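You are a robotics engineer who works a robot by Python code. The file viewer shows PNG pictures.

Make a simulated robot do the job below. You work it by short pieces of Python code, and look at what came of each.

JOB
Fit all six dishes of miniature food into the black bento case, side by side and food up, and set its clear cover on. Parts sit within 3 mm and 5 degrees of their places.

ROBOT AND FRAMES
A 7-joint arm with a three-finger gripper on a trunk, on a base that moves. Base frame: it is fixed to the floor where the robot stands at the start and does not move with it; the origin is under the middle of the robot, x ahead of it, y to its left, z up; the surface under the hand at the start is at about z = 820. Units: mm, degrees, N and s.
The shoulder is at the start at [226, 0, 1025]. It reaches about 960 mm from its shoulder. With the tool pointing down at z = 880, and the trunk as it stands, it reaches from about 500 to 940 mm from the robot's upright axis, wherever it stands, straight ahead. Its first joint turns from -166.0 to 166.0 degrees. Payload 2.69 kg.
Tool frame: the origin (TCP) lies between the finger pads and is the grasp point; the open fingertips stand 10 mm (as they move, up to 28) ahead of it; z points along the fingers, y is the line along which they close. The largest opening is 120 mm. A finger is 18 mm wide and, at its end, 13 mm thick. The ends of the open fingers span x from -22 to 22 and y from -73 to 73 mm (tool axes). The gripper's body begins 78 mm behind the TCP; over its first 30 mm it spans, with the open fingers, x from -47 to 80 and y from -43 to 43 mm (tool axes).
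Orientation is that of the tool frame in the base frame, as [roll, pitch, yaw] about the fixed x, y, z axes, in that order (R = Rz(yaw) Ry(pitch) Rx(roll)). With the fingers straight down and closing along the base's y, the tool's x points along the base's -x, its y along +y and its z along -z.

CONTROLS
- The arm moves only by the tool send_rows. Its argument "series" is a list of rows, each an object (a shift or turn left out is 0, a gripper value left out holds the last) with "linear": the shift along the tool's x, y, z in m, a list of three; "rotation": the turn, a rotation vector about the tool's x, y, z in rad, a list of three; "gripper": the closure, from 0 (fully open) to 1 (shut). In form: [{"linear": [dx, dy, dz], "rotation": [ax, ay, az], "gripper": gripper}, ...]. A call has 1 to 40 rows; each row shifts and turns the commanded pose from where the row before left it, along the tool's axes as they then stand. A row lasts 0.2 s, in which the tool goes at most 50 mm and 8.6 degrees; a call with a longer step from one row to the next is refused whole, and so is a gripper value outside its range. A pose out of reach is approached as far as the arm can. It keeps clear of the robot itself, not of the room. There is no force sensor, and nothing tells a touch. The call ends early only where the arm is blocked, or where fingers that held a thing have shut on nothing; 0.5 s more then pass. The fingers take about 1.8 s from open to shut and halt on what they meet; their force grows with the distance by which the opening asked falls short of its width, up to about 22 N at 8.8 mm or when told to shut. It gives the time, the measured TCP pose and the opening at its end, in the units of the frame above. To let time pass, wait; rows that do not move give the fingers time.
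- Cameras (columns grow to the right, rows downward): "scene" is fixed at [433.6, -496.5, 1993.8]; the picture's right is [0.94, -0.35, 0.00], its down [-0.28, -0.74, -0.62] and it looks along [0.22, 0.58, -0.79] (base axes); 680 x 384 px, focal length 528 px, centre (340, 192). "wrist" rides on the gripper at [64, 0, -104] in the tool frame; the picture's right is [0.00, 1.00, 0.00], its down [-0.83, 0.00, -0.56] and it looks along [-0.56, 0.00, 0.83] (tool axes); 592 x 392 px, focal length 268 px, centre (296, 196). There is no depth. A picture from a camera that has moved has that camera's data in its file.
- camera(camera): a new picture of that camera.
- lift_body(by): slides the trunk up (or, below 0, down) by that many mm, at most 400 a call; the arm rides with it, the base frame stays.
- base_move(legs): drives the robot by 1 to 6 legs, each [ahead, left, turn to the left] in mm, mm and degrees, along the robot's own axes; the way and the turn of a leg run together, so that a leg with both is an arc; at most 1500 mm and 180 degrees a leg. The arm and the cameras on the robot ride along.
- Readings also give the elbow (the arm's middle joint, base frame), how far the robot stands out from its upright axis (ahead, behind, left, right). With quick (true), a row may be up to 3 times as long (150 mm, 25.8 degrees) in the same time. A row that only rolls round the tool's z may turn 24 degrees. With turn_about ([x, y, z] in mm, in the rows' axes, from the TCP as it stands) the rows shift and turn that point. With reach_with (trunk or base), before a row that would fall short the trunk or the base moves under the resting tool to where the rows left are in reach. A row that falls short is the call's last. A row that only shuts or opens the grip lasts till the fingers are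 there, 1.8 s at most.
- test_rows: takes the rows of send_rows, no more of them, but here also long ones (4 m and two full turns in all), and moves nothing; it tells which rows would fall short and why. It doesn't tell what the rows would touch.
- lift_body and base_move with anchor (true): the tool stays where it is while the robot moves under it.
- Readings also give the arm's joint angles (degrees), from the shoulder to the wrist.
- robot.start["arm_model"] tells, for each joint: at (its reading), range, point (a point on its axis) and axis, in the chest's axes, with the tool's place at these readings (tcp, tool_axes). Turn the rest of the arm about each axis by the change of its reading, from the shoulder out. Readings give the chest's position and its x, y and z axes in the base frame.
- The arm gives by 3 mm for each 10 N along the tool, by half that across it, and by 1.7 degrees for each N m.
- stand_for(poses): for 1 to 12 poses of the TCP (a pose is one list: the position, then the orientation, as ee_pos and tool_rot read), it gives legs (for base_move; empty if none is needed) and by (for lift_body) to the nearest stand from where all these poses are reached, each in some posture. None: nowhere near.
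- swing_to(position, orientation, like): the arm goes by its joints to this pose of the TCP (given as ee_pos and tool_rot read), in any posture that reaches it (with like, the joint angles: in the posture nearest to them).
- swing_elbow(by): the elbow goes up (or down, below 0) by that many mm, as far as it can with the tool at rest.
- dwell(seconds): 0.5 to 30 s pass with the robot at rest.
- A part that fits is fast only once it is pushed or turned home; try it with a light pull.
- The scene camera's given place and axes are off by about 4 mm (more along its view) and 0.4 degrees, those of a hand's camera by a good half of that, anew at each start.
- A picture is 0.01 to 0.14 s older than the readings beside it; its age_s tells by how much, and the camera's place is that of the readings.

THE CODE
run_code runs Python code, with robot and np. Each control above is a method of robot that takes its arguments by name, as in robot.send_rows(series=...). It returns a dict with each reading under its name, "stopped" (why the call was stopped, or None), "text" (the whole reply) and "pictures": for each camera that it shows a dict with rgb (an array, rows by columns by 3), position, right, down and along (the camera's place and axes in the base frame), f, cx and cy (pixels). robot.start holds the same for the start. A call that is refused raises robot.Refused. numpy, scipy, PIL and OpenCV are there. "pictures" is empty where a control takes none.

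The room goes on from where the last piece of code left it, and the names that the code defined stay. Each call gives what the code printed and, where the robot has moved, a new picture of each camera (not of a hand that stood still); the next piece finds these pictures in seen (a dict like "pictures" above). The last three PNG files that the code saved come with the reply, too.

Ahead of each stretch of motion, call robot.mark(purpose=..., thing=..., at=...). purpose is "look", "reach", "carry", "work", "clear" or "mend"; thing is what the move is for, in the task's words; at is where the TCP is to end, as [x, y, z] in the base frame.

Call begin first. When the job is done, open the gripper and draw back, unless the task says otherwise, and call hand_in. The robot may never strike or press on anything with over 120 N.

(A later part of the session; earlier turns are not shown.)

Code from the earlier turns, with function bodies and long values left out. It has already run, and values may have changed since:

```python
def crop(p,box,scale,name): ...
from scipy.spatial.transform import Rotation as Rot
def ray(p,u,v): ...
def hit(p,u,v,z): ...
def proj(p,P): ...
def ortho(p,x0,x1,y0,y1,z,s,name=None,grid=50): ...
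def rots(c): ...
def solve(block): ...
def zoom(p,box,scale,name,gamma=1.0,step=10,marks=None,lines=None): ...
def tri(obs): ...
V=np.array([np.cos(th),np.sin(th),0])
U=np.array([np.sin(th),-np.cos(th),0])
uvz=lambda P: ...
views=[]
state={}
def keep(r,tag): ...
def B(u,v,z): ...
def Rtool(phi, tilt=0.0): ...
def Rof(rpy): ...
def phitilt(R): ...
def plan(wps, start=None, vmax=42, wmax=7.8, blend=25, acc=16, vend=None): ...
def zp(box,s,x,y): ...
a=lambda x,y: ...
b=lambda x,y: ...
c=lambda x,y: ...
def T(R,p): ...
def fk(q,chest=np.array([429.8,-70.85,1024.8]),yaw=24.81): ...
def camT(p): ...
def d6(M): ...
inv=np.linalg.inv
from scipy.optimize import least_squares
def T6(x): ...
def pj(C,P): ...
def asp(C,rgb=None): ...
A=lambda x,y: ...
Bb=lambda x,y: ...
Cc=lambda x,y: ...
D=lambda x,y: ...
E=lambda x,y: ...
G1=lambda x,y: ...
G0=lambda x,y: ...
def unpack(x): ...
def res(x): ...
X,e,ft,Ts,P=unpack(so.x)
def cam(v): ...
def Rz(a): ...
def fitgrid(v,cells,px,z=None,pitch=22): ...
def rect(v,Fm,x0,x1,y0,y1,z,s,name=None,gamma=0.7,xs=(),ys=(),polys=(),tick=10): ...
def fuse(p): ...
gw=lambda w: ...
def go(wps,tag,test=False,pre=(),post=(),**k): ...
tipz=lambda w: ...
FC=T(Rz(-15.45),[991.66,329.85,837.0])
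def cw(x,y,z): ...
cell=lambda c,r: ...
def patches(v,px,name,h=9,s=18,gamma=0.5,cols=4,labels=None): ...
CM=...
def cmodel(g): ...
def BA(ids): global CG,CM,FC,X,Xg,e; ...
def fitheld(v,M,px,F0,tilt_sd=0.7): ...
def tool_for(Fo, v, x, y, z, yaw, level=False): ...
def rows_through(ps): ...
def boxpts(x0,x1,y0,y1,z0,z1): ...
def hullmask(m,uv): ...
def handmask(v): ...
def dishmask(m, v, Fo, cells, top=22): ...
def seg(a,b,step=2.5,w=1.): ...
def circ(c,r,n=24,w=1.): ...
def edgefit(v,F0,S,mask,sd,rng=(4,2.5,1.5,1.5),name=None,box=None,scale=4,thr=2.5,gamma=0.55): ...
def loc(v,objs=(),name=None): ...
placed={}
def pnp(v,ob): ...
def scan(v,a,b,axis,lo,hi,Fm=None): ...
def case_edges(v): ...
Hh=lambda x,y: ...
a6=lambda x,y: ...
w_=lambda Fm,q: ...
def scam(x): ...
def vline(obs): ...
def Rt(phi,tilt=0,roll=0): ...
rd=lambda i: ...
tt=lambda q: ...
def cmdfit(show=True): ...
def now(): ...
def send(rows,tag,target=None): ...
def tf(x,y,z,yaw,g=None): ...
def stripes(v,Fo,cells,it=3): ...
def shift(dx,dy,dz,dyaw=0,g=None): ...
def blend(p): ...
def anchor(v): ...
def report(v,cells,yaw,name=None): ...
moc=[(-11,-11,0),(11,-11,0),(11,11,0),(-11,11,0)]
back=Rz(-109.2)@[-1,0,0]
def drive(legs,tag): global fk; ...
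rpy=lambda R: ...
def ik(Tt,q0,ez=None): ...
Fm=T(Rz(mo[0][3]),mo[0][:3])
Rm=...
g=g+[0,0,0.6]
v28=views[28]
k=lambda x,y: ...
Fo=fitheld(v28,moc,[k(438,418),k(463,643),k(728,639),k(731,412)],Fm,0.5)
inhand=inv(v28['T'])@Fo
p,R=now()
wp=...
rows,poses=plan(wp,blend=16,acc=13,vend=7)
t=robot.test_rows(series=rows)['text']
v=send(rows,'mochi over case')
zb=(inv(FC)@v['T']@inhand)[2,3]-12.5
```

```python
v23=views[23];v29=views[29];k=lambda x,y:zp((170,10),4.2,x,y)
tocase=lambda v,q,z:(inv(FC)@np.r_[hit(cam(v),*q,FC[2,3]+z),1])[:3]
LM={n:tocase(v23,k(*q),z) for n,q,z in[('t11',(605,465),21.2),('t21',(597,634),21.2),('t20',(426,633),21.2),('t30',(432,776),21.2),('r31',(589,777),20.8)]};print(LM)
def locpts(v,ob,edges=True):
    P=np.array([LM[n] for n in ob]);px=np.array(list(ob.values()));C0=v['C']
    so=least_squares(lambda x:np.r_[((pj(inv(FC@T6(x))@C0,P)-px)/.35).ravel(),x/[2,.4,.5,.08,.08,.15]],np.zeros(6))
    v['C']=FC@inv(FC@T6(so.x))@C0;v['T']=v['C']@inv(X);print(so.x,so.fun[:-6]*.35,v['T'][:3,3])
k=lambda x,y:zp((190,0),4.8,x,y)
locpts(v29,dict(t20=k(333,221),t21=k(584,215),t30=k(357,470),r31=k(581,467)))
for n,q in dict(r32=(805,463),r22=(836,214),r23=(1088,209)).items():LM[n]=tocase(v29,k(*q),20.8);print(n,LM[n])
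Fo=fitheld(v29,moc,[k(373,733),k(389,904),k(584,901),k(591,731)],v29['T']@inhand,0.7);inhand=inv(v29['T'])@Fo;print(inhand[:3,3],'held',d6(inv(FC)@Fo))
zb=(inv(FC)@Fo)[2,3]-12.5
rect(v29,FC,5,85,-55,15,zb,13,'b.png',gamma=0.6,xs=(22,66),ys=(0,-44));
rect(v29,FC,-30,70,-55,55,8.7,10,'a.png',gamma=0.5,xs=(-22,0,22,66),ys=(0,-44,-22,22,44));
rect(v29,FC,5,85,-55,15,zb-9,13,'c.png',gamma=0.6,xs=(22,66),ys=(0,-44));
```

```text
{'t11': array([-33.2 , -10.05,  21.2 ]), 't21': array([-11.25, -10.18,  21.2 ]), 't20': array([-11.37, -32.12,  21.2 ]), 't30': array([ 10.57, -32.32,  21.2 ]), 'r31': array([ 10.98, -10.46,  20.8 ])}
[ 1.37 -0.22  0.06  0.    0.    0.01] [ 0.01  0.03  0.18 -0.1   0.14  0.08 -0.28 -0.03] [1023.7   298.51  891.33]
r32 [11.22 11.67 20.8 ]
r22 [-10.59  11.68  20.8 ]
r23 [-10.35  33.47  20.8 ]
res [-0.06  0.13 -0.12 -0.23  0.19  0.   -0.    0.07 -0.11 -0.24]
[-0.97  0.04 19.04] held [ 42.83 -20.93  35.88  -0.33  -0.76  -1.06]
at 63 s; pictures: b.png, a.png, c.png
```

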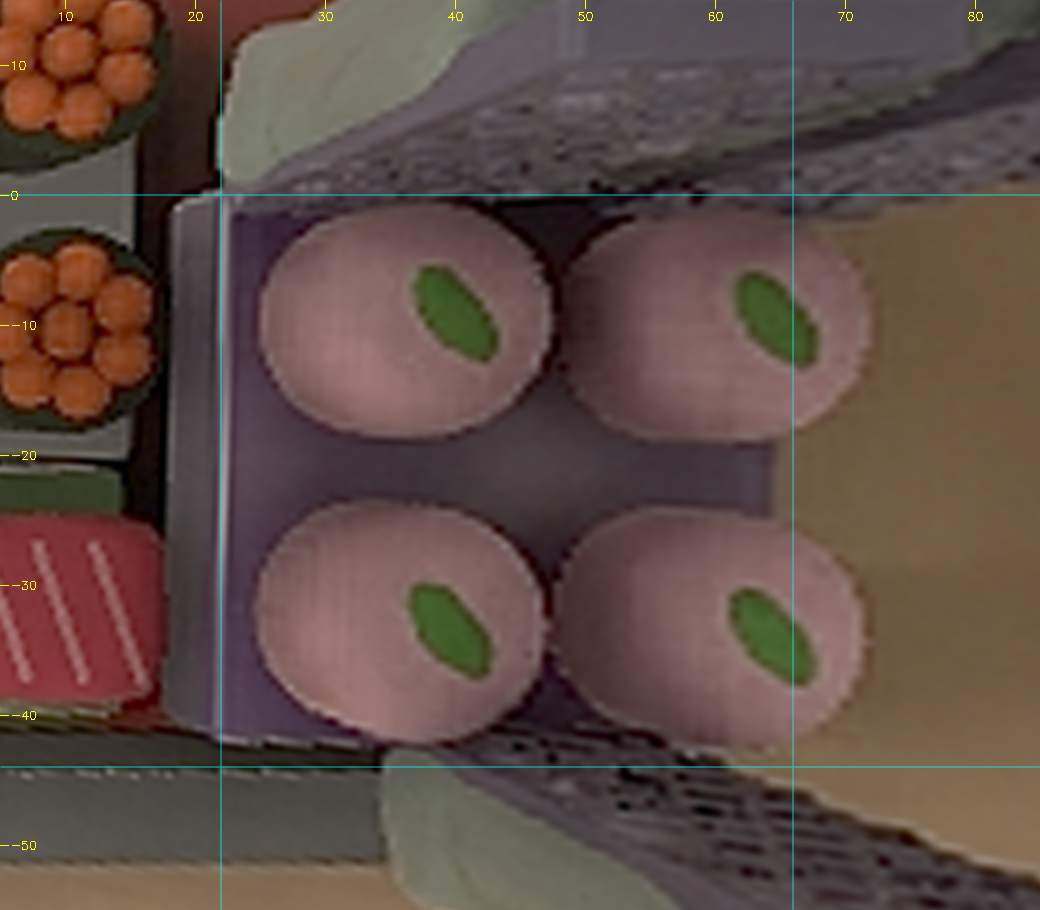

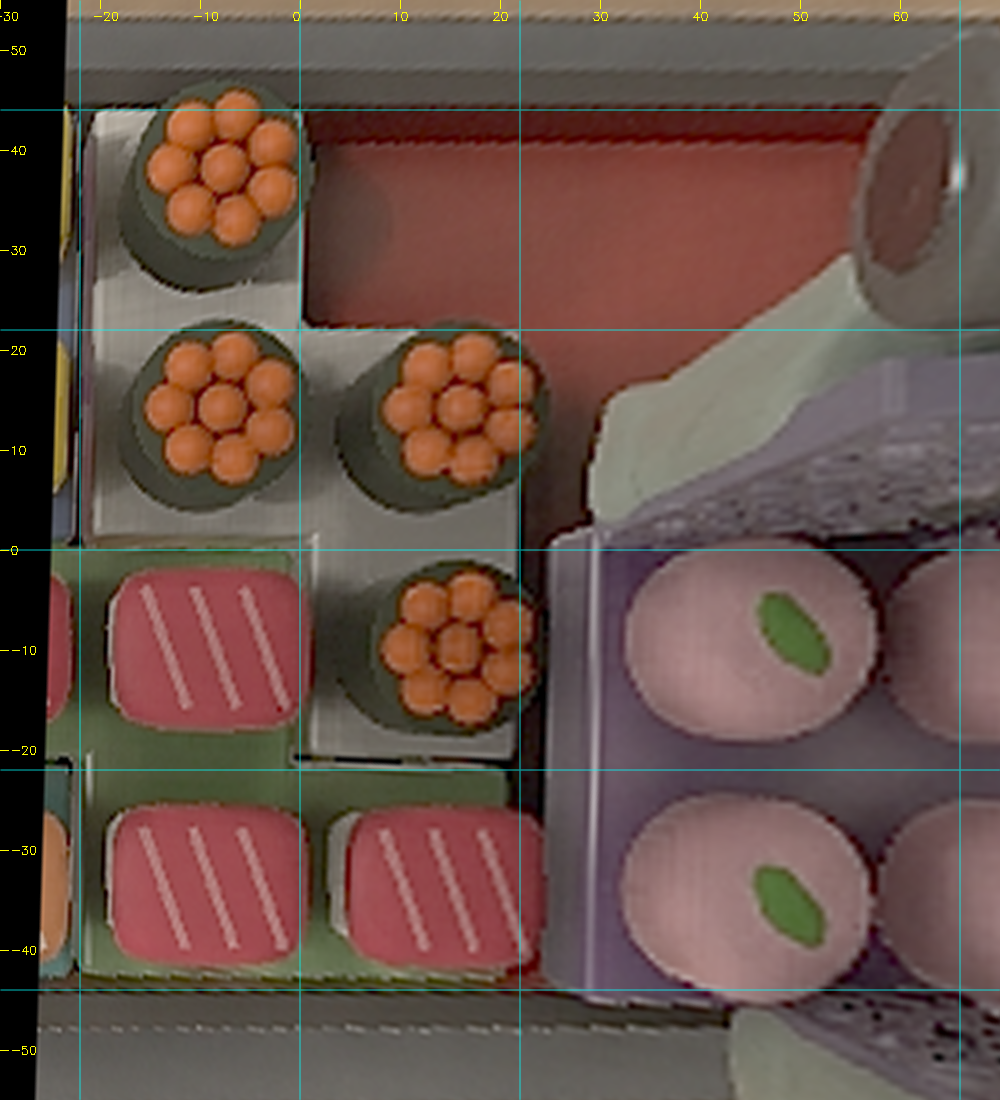

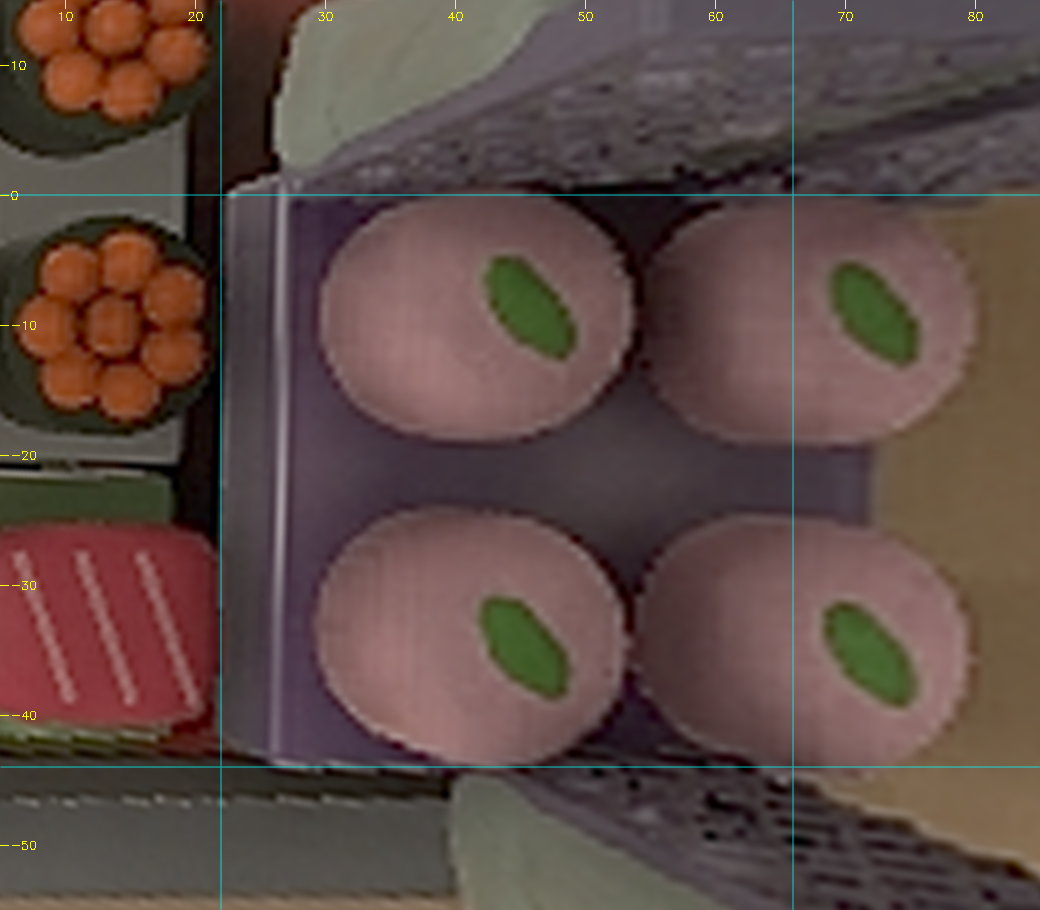

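```python
def shift(dx,dy,dz,dyaw=0,g=None,rx=0,ry=0):
    p,R=now();c=(views[-1]['cmd']@inhand@T(np.eye(3),[0,0,-17]))[:3,3];Q=Rot.from_rotvec(FC[:3,:3]@np.radians([rx,ry,dyaw])).as_matrix()
    return (c+Q@(p-c)+FC[:3,:3]@[dx,dy,dz],Q@R,g)
ps=[shift(0.7,-0.8,dz,1.05,rx=0.2,ry=0.7) for dz in(-1.5,-4,-7.5,-11.5,-14)]
robot.mark(purpose='carry',thing='mochi dish',at=[float(a) for a in ps[-1][0]])
v=send(rows_through(ps),'mochi down')
report(v,moc,0)
zoom(v,(190,0,480,230),4.8,'a.png',gamma=.6,step=20,marks=list(pj(inv(inhand)@X,moc))+list(pj(inv(FC)@v['C'],list(LM.values()))));
rect(v,FC,-30,80,-55,55,8.7,10,'b.png',gamma=0.5,xs=(-22,0,22,66),ys=(0,-44,-22,22,44));
```

```text
30 mochi down 64.7 [1024.3  297.   878.4] [179.6   7.3 163.9] 38.5 [-41.0, 102.4, 92.1, 79.1, -102.6, -83.1, 3.0] elbow [ 312.49  657.68 1099.9 ] stopped None
  fused [1024.26  296.13  878.02] [-16.05   7.2 ] roll 0.33 | read [ 1.14  0.84 -0.43 -0.05 -0.1   0.  ] cam [ 2.06 -0.54  0.17  0.06  0.05 -0.03] [-602.0, 11.0]
  5 rows; cmd [1025.14  295.74  877.75] fused-cmd [-0.89  0.39  0.27] [ 0.18 -0.15  0.11]
  edgefit [ 0.   -0.46 -0.14 -0.07 -0.    0.05] n 99 med|r| 0.24
  tcp [1024.69  296.34  878.02]
vis-cmd [-0.45  0.6   0.27] held [ 44.14 -22.52  22.53   0.15  -0.07   0.24]
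at 65 s; pictures: scene, wrist, a.png, b.png
```

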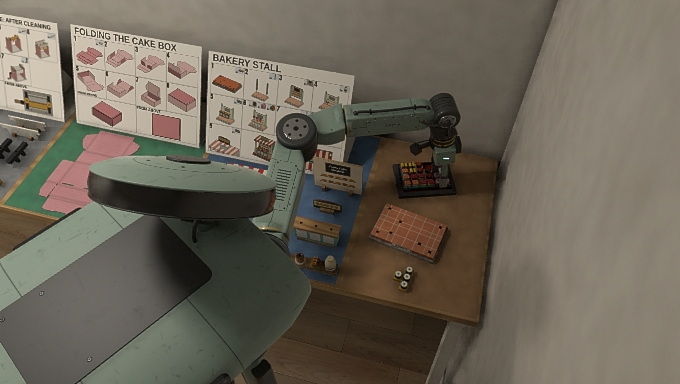

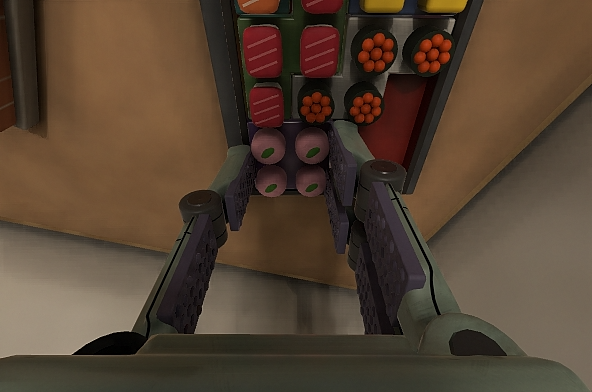

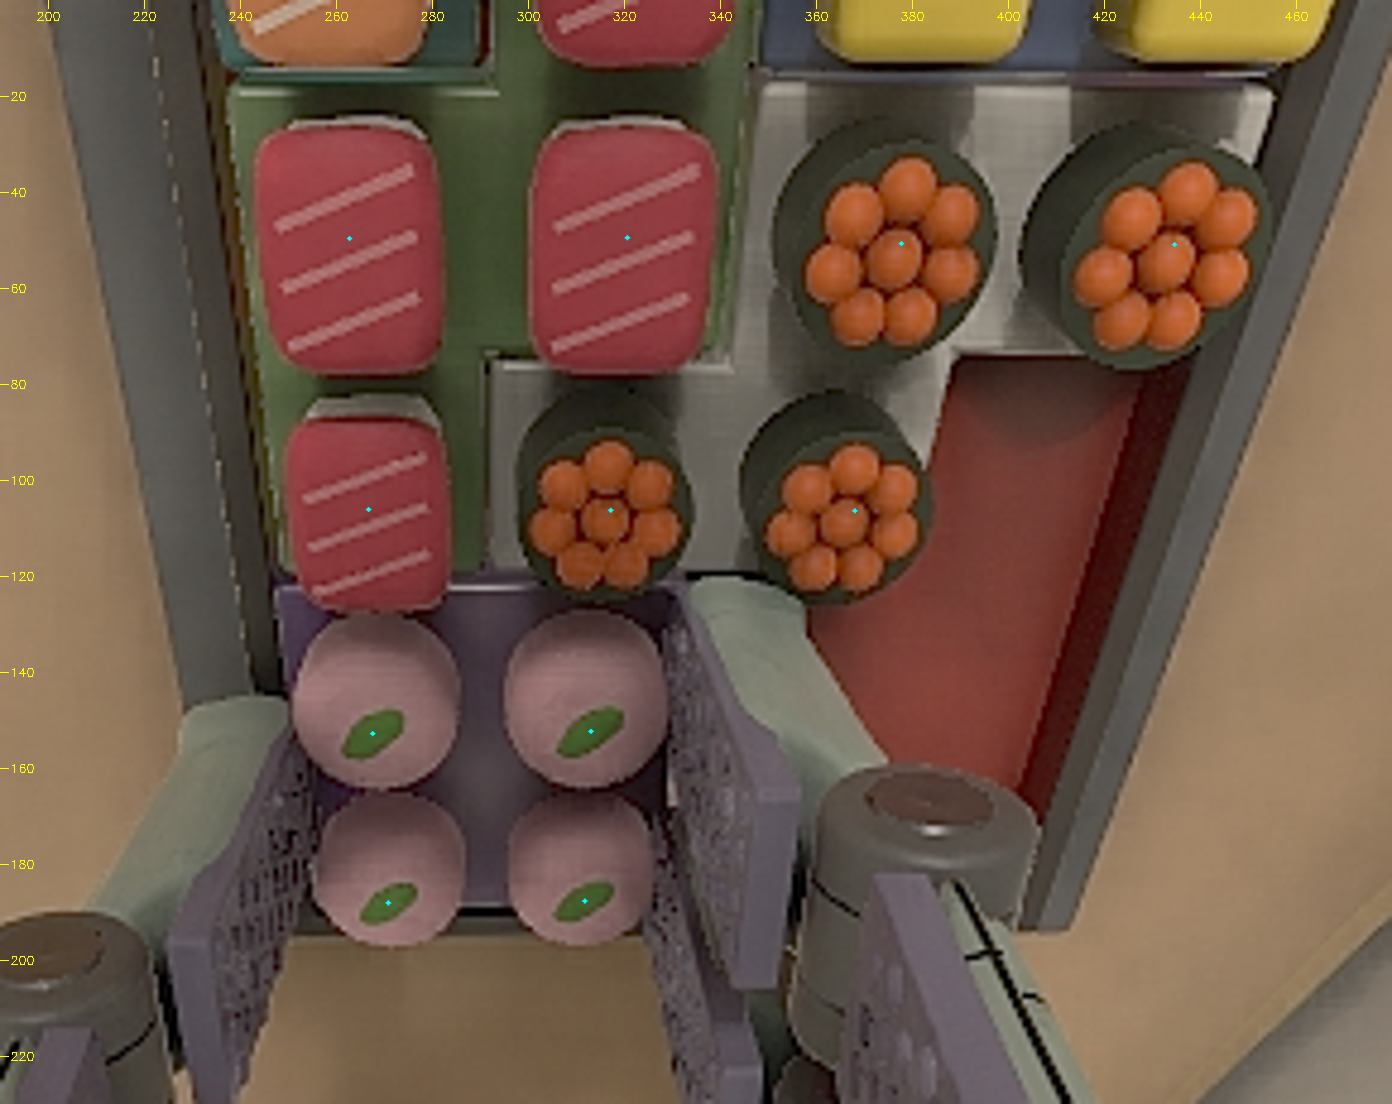

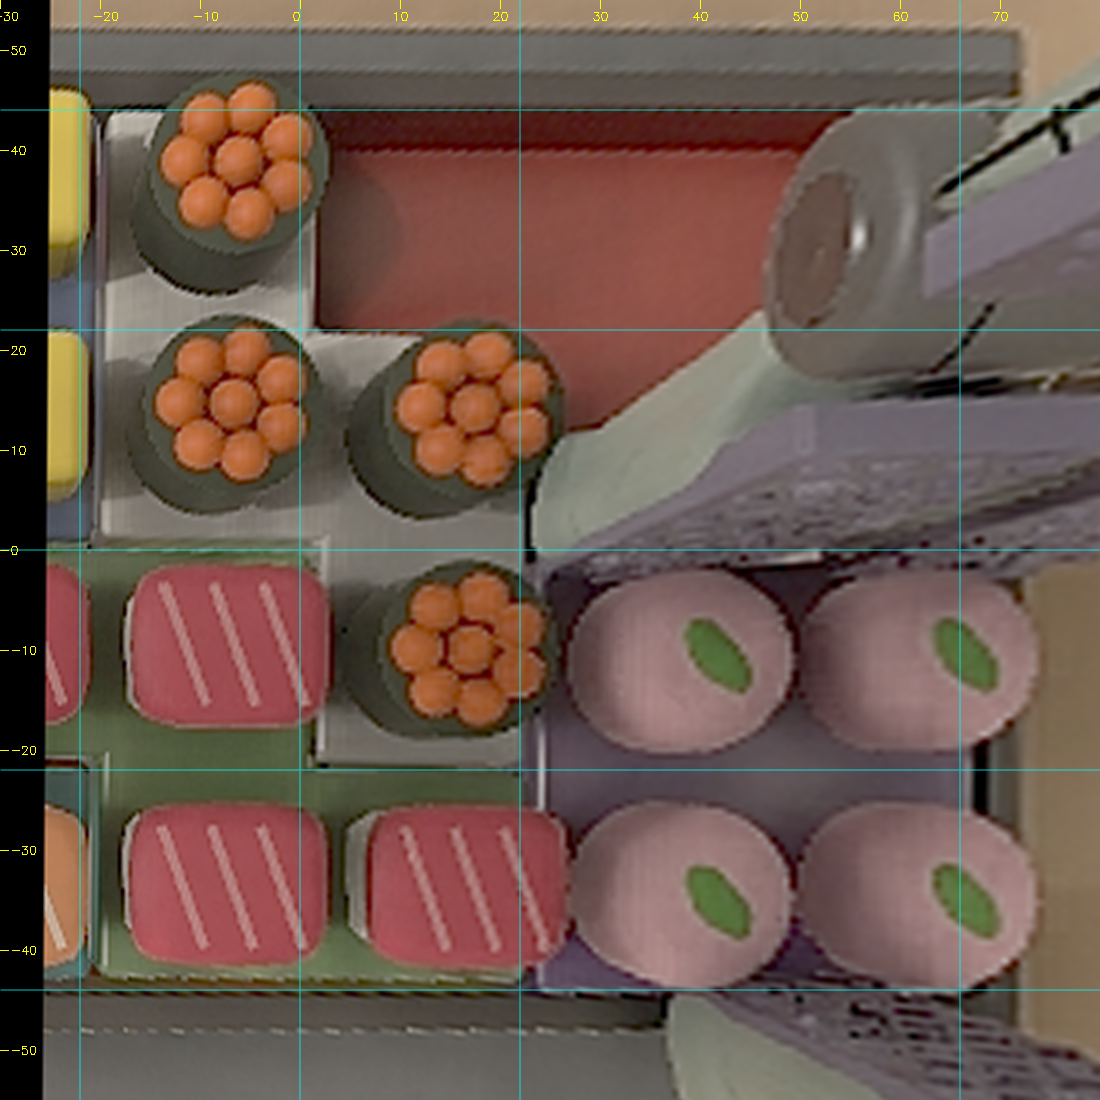

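```python
placed['mochi']=(FC@T(Rz(0),[43.3,-22.2,21.8]),moc)
p,R=now()
robot.mark(purpose='clear',thing='mochi dish',at=[float(a) for a in p+[0,0,35]])
v=send([{'gripper':gw(46)}],'mochi released')
zoom(v,(190,0,480,230),4.8,'c.png',gamma=.6,step=20,marks=list(pj(inv(inhand)@X,moc)));
mac=[(-22,0,0),(0,0,0),(22,0,0),(0,-22,0)]
Fk=T(Rz(-132),[809.3,51,840.7]);g=w_(Fk,(19,0,48));Rk=Rtool(-132)
wp=[(p+[0,0,42]+FC[:3,0]*1.5,R,None),(g+[0,0,30],Rk,gw(32)),(g,Rk,gw(32))]
rows,_=plan(wp,blend=15,acc=14,vend=9);t=robot.test_rows(series=rows)['text'];print(t)
if t.startswith('every'):
    robot.mark(purpose='reach',thing='maki dish',at=[float(g[0]),float(g[1]),859])
    v=send(rows,'above maki')
    zoom(v,(220,40,360,190),7,'b.png',gamma=.8,marks=pj(inv(Fk)@v['C'],mac));
```

```text
31 mochi released 65.2 [1024.4  297.   878.2] [179.6   7.3 163.9] 46.8 [-41.0, 102.4, 92.1, 79.1, -102.5, -83.1, 3.0] elbow [ 312.22  656.87 1102.2 ] stopped None
  fused [1024.35  296.27  877.93] [-16.04   7.2 ] roll 0.37 | read [ 1.05  0.46 -0.22  0.04 -0.11 -0.01] cam [ 1.94 -1.    0.29  0.16  0.05 -0.04] [-602.0, 11.0]
  1 rows; cmd [1025.14  295.74  877.75] fused-cmd [-0.79  0.53  0.19] [ 0.22 -0.16  0.12]
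every row is in reach
32 above maki 69.7 [795.5  36.8 886.7] [179.9   0.   48. ] 31.6 [-42.9, 101.6, 77.1, 133.6, -107.4, -91.1, 64.6] elbow [ 298.54  654.3  1100.1 ] stopped None
  fused [795.42  35.7  887.83] [-131.98    0.09] roll -0.04 | read [ 0.12 -0.45  1.54 -0.15  0.15  0.04] cam [-2.18  0.9   0.21  0.07  0.09  0.03] [-602.0, 11.0]
  21 rows; cmd [796.59  36.88 888.7 ] fused-cmd [-1.17 -1.18 -0.87] [-0.04  0.09  0.02]
at 70 s; pictures: scene, wrist, c.png, b.png
```

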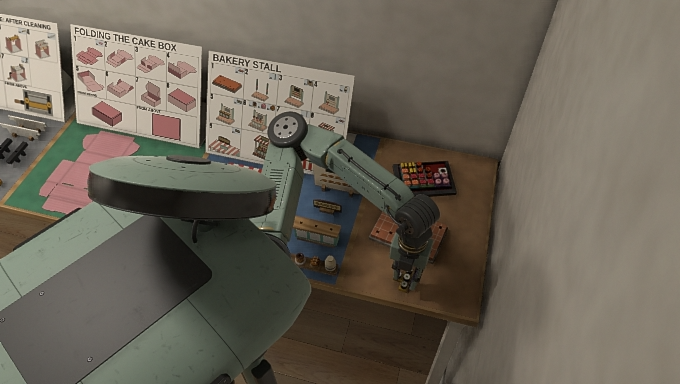

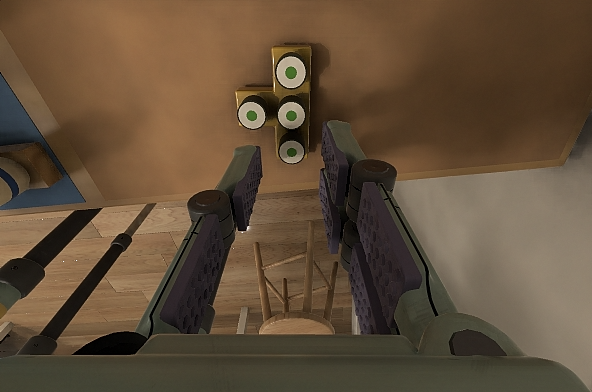

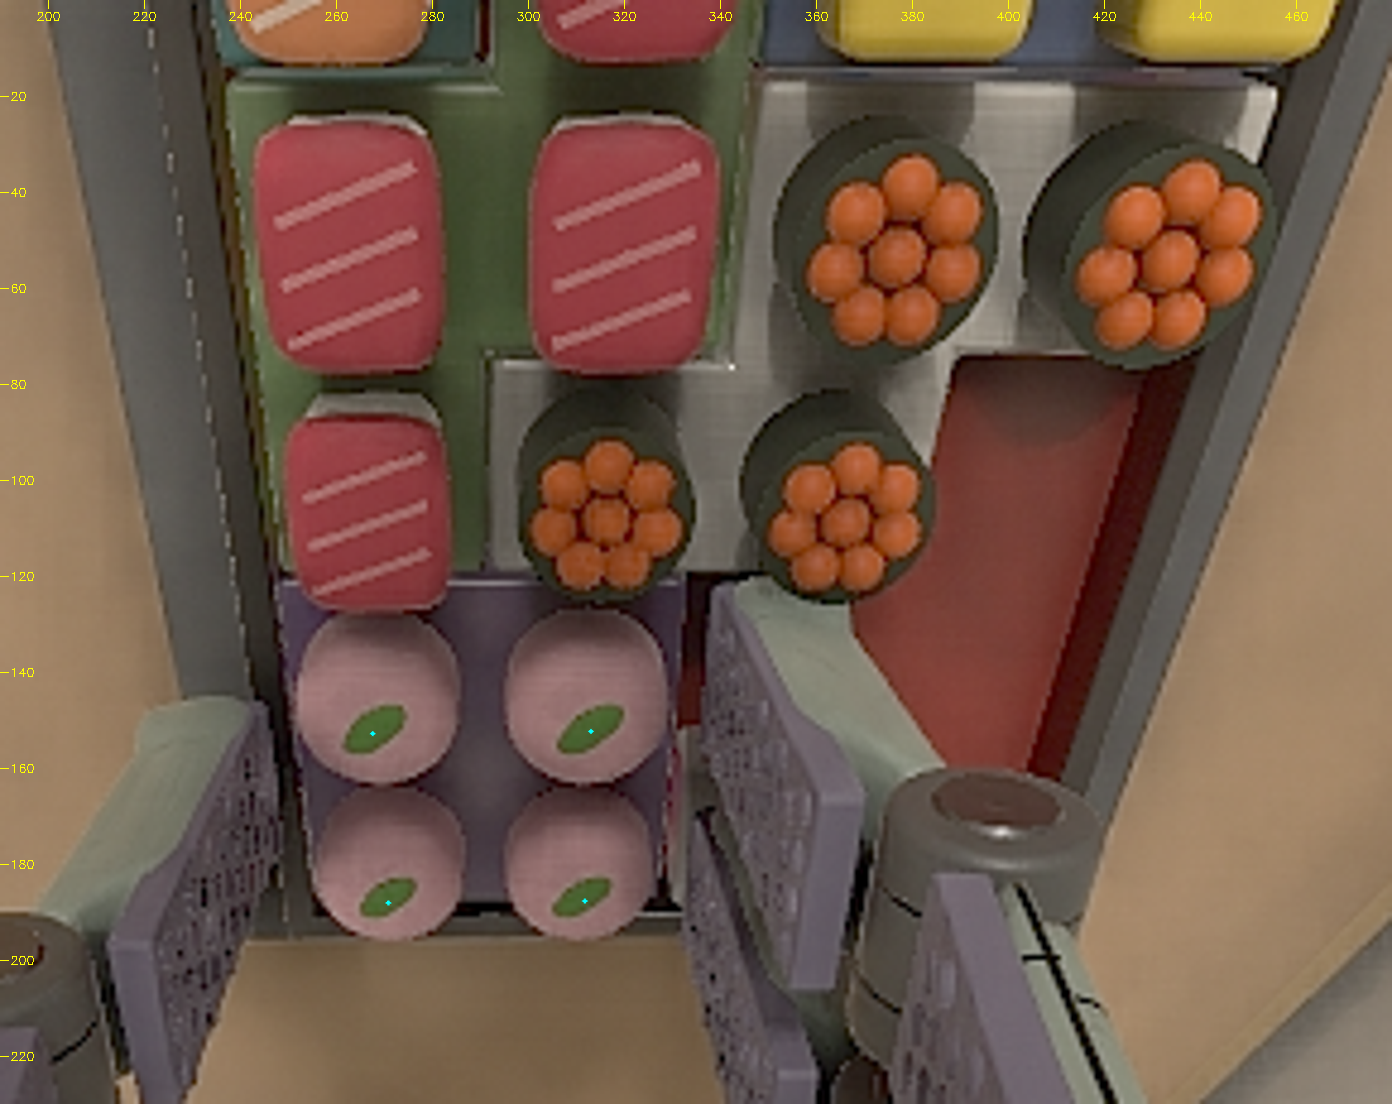

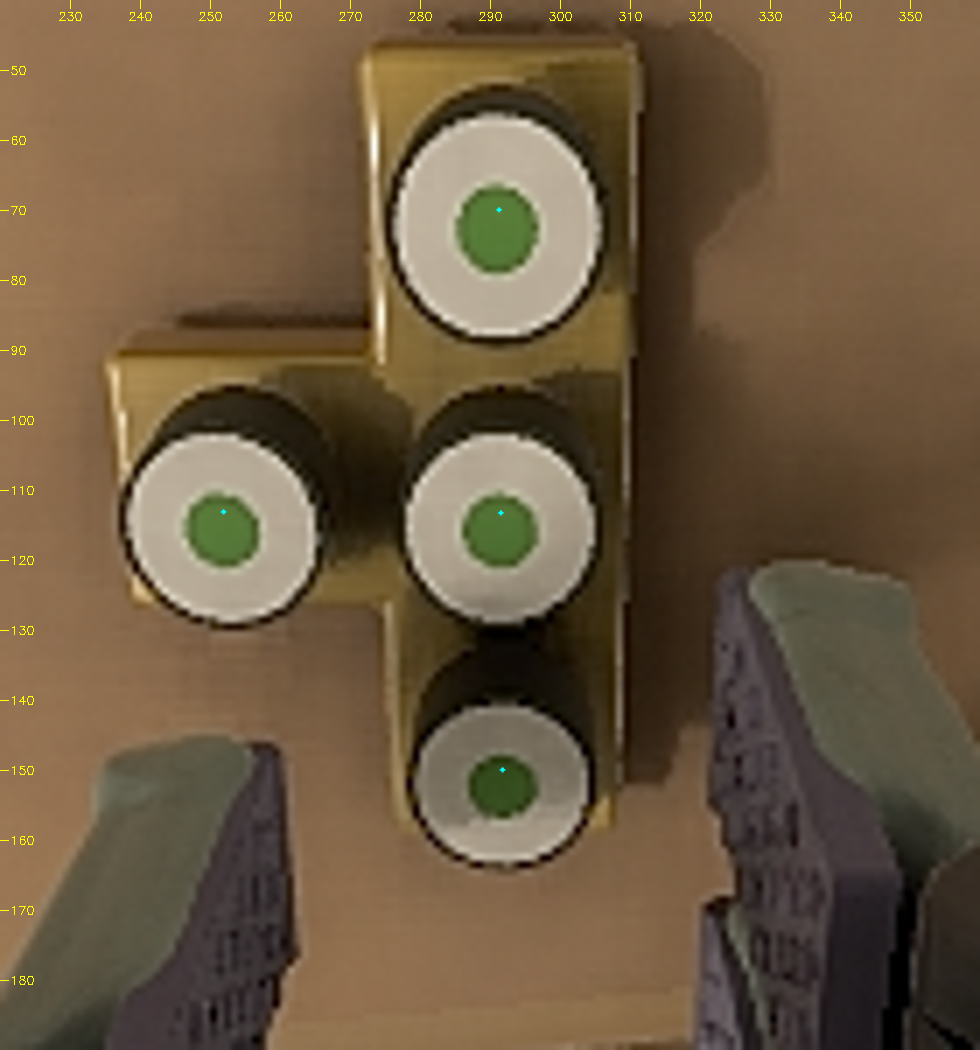

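```python
v32=views[32];anchor(v32);k=lambda x,y:zp((220,40),7,x,y)
ma=fitgrid(v32,[(-1,0),(0,0),(1,0),(0,-1)],[k(497,229),k(500,531),k(503,787),k(223,530)]);print(ma)
Fk=T(Rz(ma[0][3]),ma[0][:3]);Rk=Rtool(ma[0][3]);g=w_(Fk,(20,0,0));g[2]=859.2;print(g)
robot.mark(purpose='reach',thing='maki dish',at=[float(a) for a in g])
v=go([(g+[0,0,14],Rk,None),(g,Rk,None)],'grip maki',vmax=16,acc=10,vend=6,blend=4,post=[{},{'gripper':gw(8)}])
zoom(v,(210,40,370,200),7,'a.png',gamma=.7,marks=pj(inv(Fk)@v['C'],mac));
rect(v32,Fk,-40,40,-40,20,-12.5,14,'b.png',xs=(-32.3,-10.3,10.3,32.3),ys=(10.3,-10.3,-32.3));
```

```text
(array([ 808.5 ,   50.19,  841.62, -131.82]), array([ 0.04, -0.  ,  0.03, -0.04, -0.04, -0.05, -0.05,  0.09,  0.  ]))
[795.17  35.28 859.2 ]
33 grip maki 71.5 [796.9  35.  858.7] [179.9  -0.1  48. ] 16.0 [-42.5, 100.3, 81.6, 134.7, -103.2, -88.7, 64.0] elbow [ 301.49  659.62 1090.7 ] stopped None
  fused [796.27  34.86 858.81] [-132.     -0.02] roll -0.06 | read [-0.61  0.43  0.88 -0.16  0.08  0.03] cam [-2.8  -0.11  1.59  0.1  -0.03  0.06] [-602.0, 11.0]
  6 rows; cmd [795.17  35.28 859.2 ] fused-cmd [ 1.11 -0.43 -0.39] [ 0.06  0.03 -0.18]
at 72 s; pictures: scene, wrist, a.png, b.png
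```

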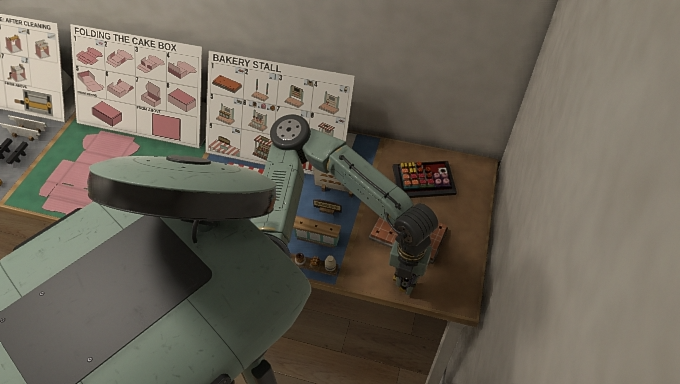

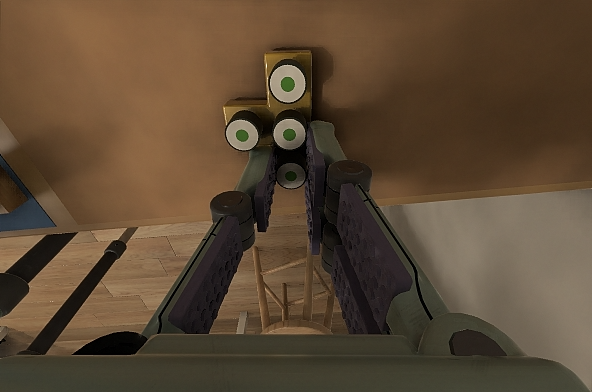

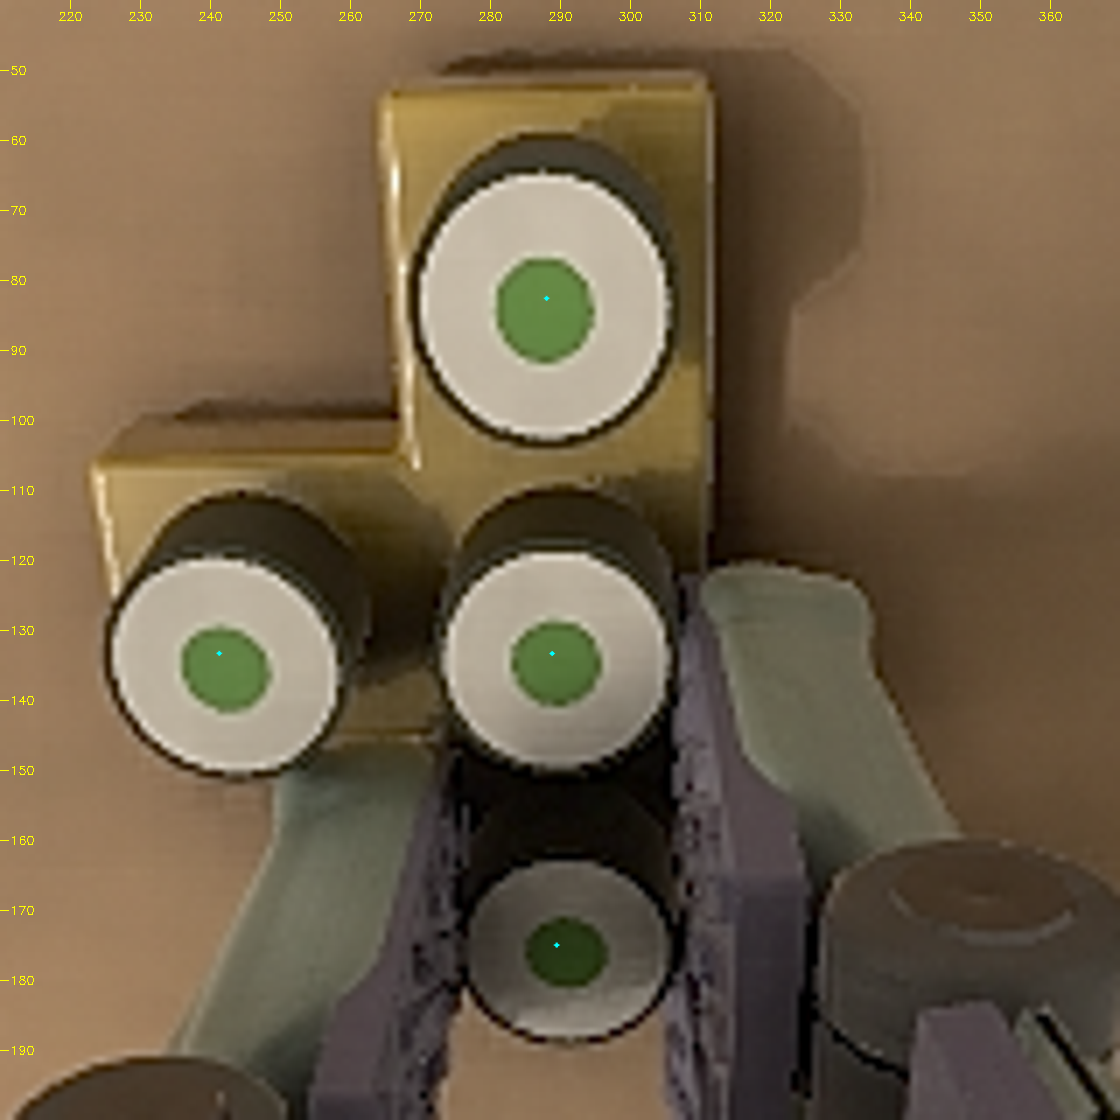

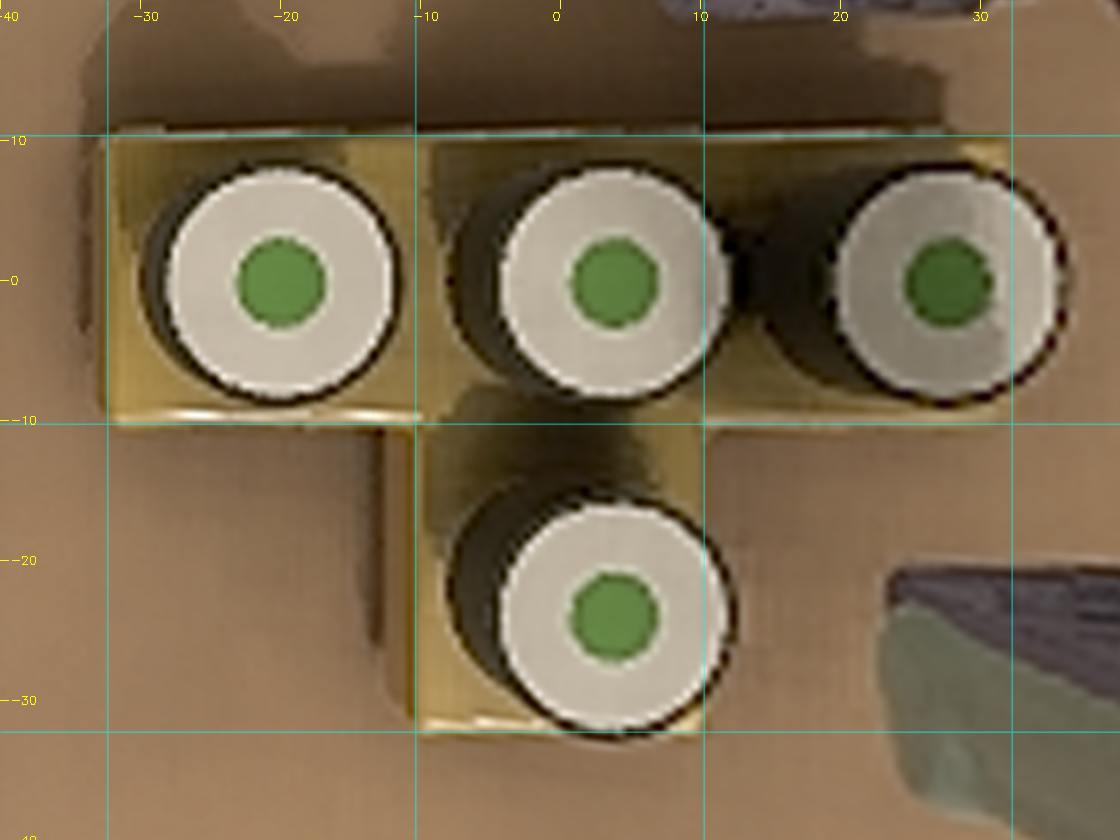

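```python
v33=views[33];k=lambda x,y:zp((210,40),7,x,y)
Fo=fitheld(v33,mac,[k(545,310),k(556,663),k(566,952),k(226,670)],Fk,0.3);inhand=inv(v33['T'])@Fo;print(inhand[:3,3],d6(inv(Fk)@Fo))
anchor(v33);p,R=now()
wp=[(p+[0,0,35],R,None),(p+[0,0,58]+20*V,R,None),tf(34,32.7,64,0),tf(34,32.7,36,0)]
rows,poses=plan(wp,blend=12,acc=13,vend=7)
t=robot.test_rows(series=rows)['text'];print(t)
if t.startswith('every'):
    robot.mark(purpose='carry',thing='maki dish',at=[float(a) for a in tf(33,33,22,0)[0]])
    v=send(rows,'maki over case')
    report(v,mac,0)
    zoom(v,(80,0,380,220),4.7,'a.png',gamma=.6,step=20,marks=list(pj(inv(inhand)@X,mac))+list(pj(inv(FC)@v['C'],list(LM.values())+list(CM.values()))));
    zb=(inv(FC)@v['T']@inhand)[2,3]-12.7
    rect(v,FC,-15,85,-15,55,zb,12,'b.png',gamma=0.6,xs=(0,22,44,66),ys=(0,22,44));
    rect(v,FC,-25,85,-55,55,8.7,10,'c.png',gamma=0.5,xs=(-22,0,22,44,66),ys=(0,-44,-22,22,44));
```

```text
res [-0.08  0.08  0.07 -0.    0.06  0.07 -0.03 -0.15 -0.05  0.01]
[19.03 -0.43 17.51] [ 0.71  0.27 -0.16 -0.06  0.01  1.1 ]
every row is in reach
34 maki over case 76.3 [1051.9  347.8  890.5] [179.9   0.  163.2] 16.0 [-30.1, 102.7, 95.5, 55.2, -103.4, -92.7, 16.9] elbow [ 379.13  659.07 1098.6 ] stopped None
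  fused [1051.87  347.02  891.61] [-16.84   0.02] roll 0.14 | read [ 0.69  0.82  1.7   0.06  0.04 -0.08] cam [ 0.95 -0.31  0.61  0.01  0.02 -0.08] [-602.0, 11.0]
  22 rows; cmd [1051.37  346.36  890.22] fused-cmd [0.49 0.65 1.38] [ 0.12 -0.07  0.02]
  edgefit [ 2.12 -0.28 -0.54  0.   -0.   -0.02] n 58 med|r| 0.08
  tcp [1049.7   347.61  891.59]
vis-cmd [-1.67  1.25  1.37] held [32.06 33.48 37.36  0.12 -0.03  0.04]
at 76 s; pictures: scene, wrist, a.png, b.png, c.png
```

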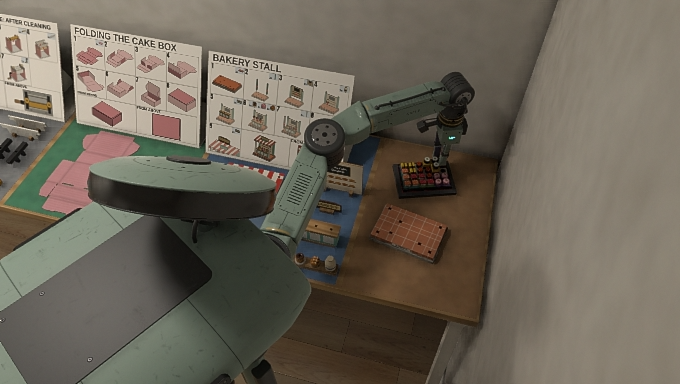

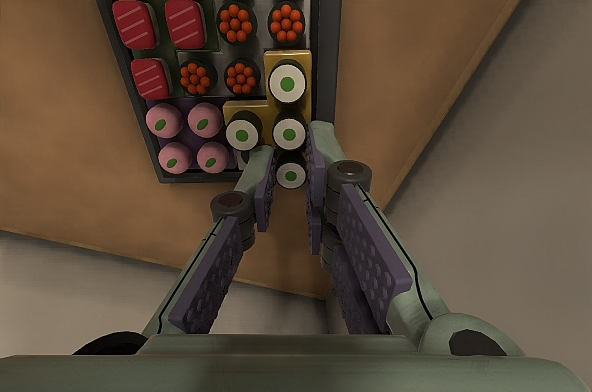

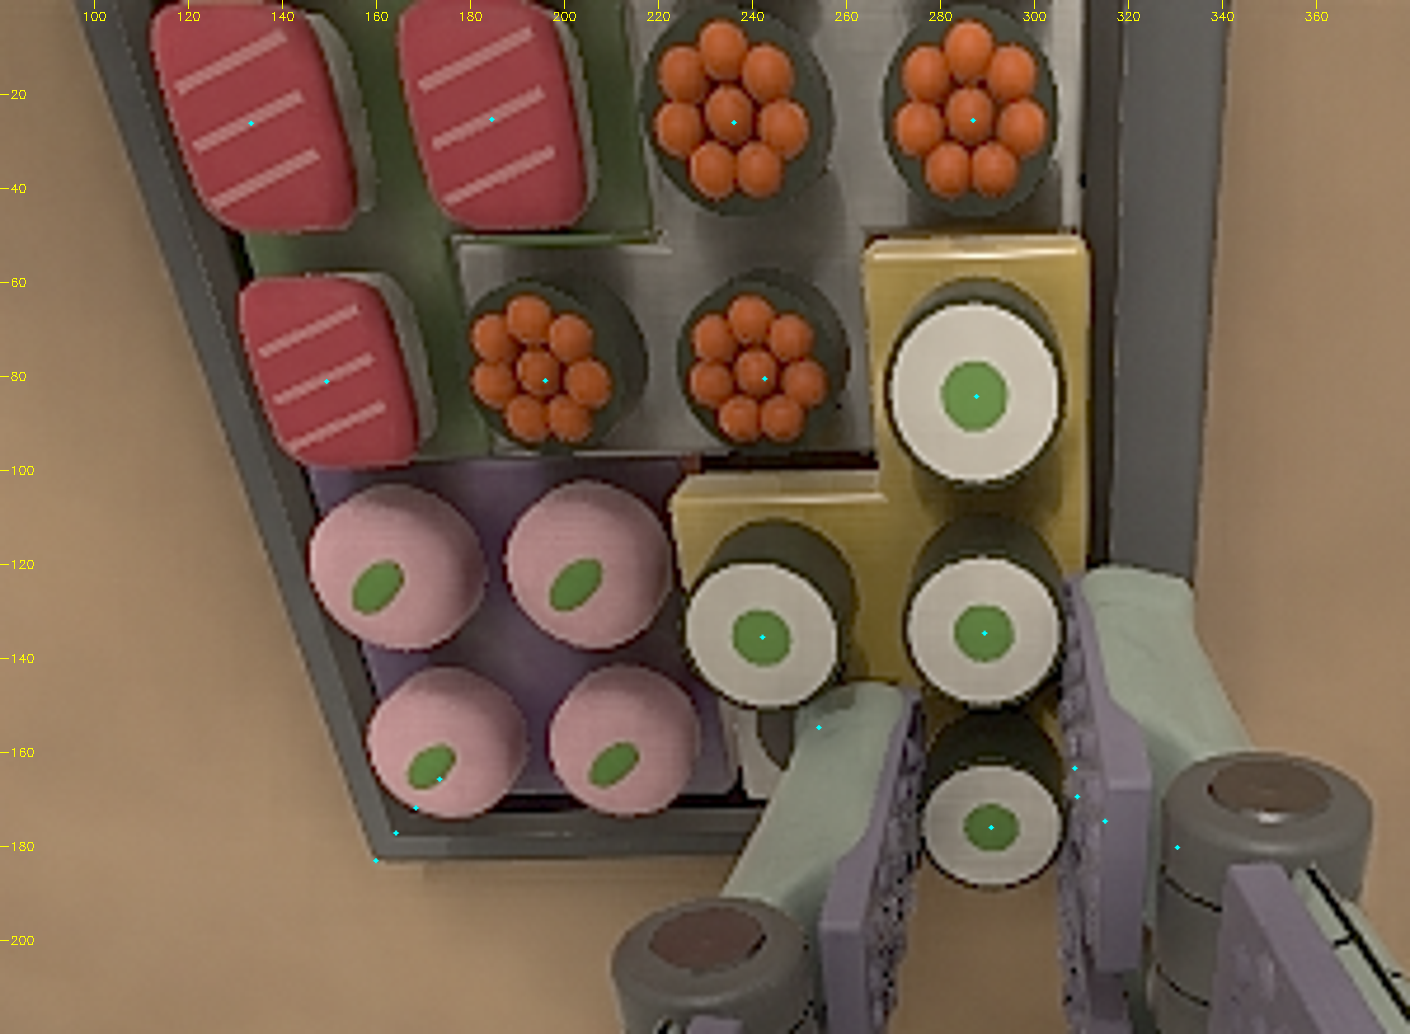

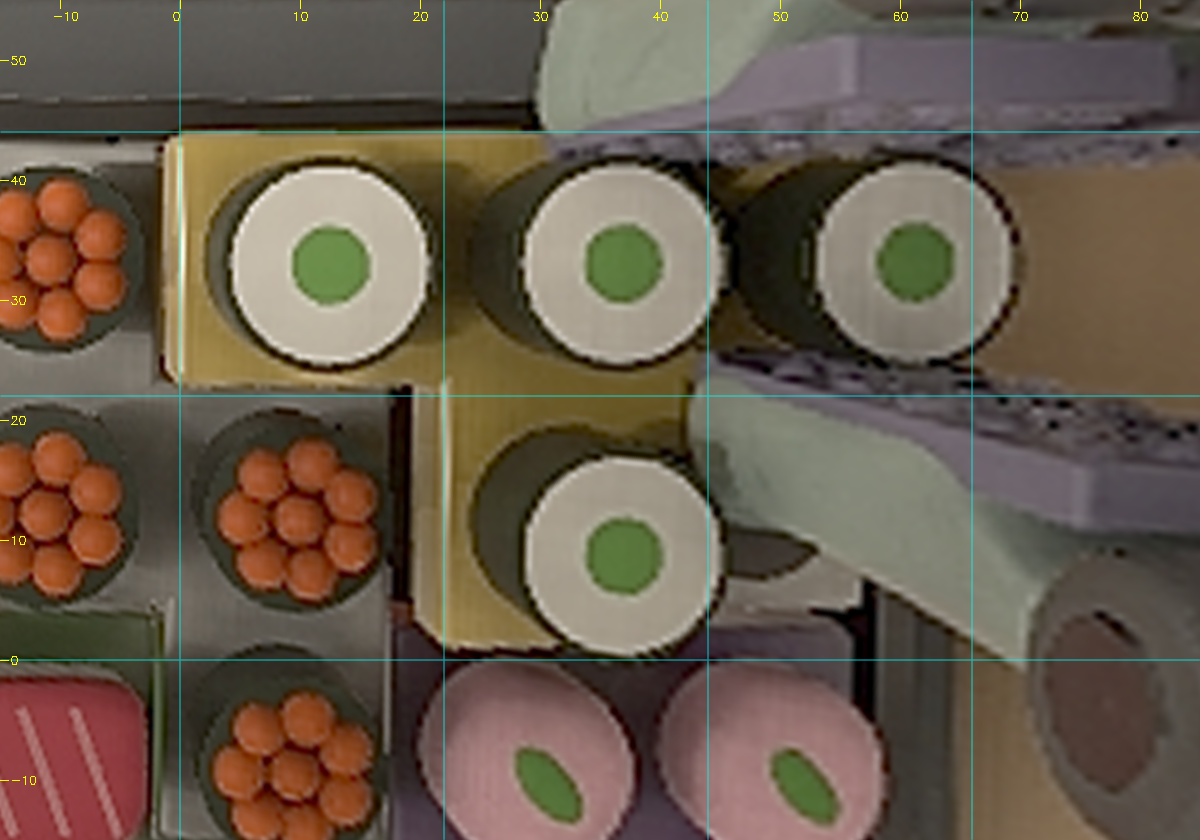

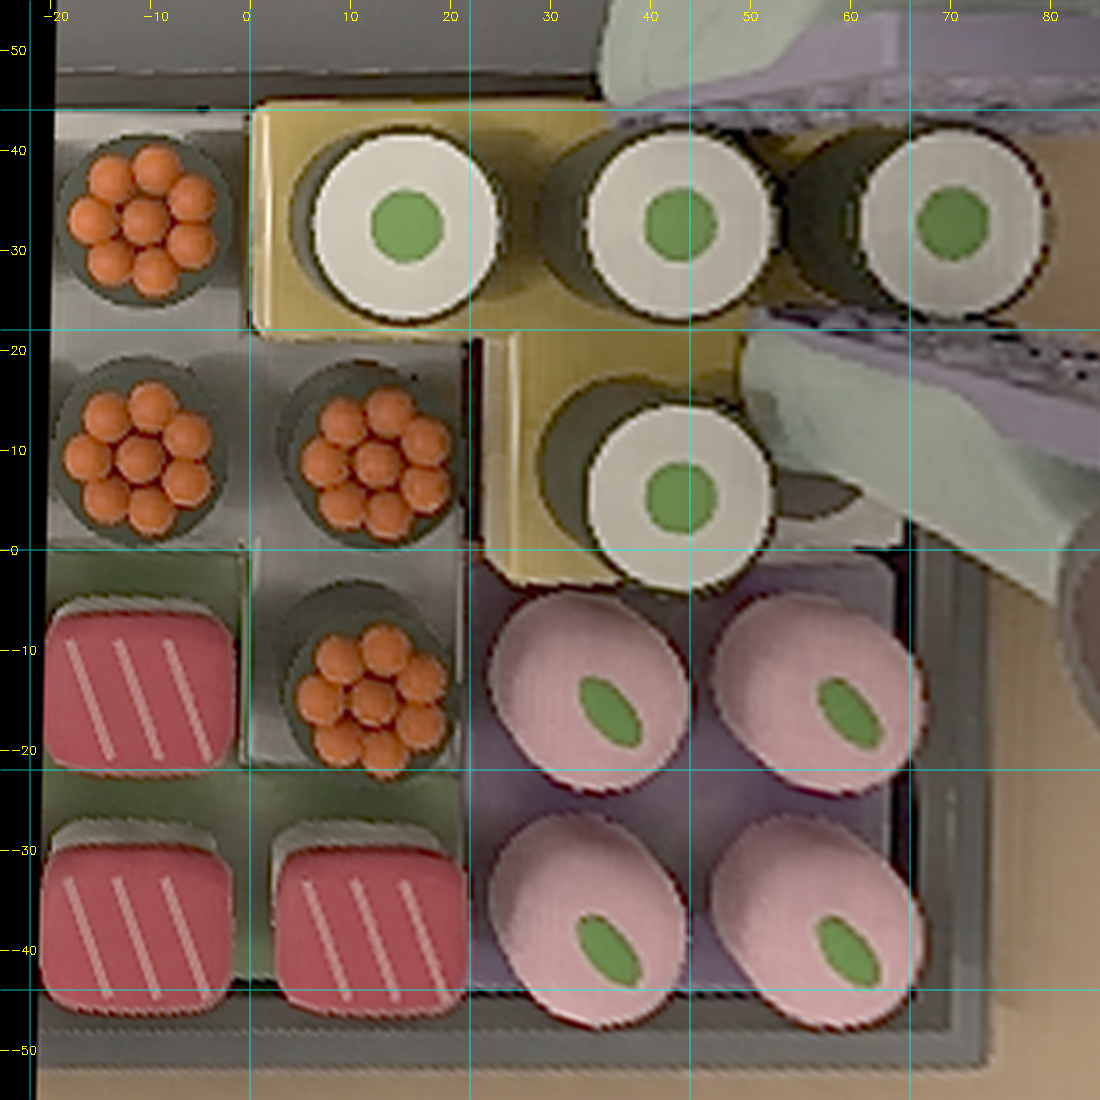

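```python
ps=[shift(0.95,-0.45,dz,-0.15) for dz in(-2,-5,-8.5,-12.5,-15.2)]
robot.mark(purpose='carry',thing='maki dish',at=[float(a) for a in ps[-1][0]])
v=send(rows_through(ps),'maki down')
report(v,mac,0)
zoom(v,(70,0,370,220),4.7,'a.png',gamma=.6,step=20,marks=list(pj(inv(inhand)@X,mac))+list(pj(inv(FC)@v['C'],list(LM.values()))));
rect(v,FC,-25,85,-55,55,8.7,10,'c.png',gamma=0.5,xs=(-22,0,22,44,66),ys=(0,-44,-22,22,44));
```

```text
35 maki down 77.7 [1053.   346.8  876.9] [180.    0.  163.2] 16.0 [-30.1, 101.5, 95.7, 55.6, -102.5, -91.8, 16.5] elbow [ 378.43  660.04 1094.3 ] stopped None
  fused [1052.73  346.06  877.47] [-16.8   -0.04] roll 0.08 | read [ 0.7   0.2   1.39  0.19 -0.01  0.  ] cam [ 1.64 -1.75  1.43  0.19  0.09 -0.  ] [-602.0, 11.0]
  5 rows; cmd [1052.15  345.63  875.02] fused-cmd [0.58 0.43 2.45] [0.08 0.01 0.21]
  edgefit [ 1.28 -0.63 -0.73  0.   -0.   -0.02] n 42 med|r| 0.09
  tcp [1051.43  346.87  877.21]
vis-cmd [-0.72  1.24  2.19] held [33.91 33.19 23.    0.06  0.03  0.07]
at 78 s; pictures: scene, wrist, a.png, c.png
```

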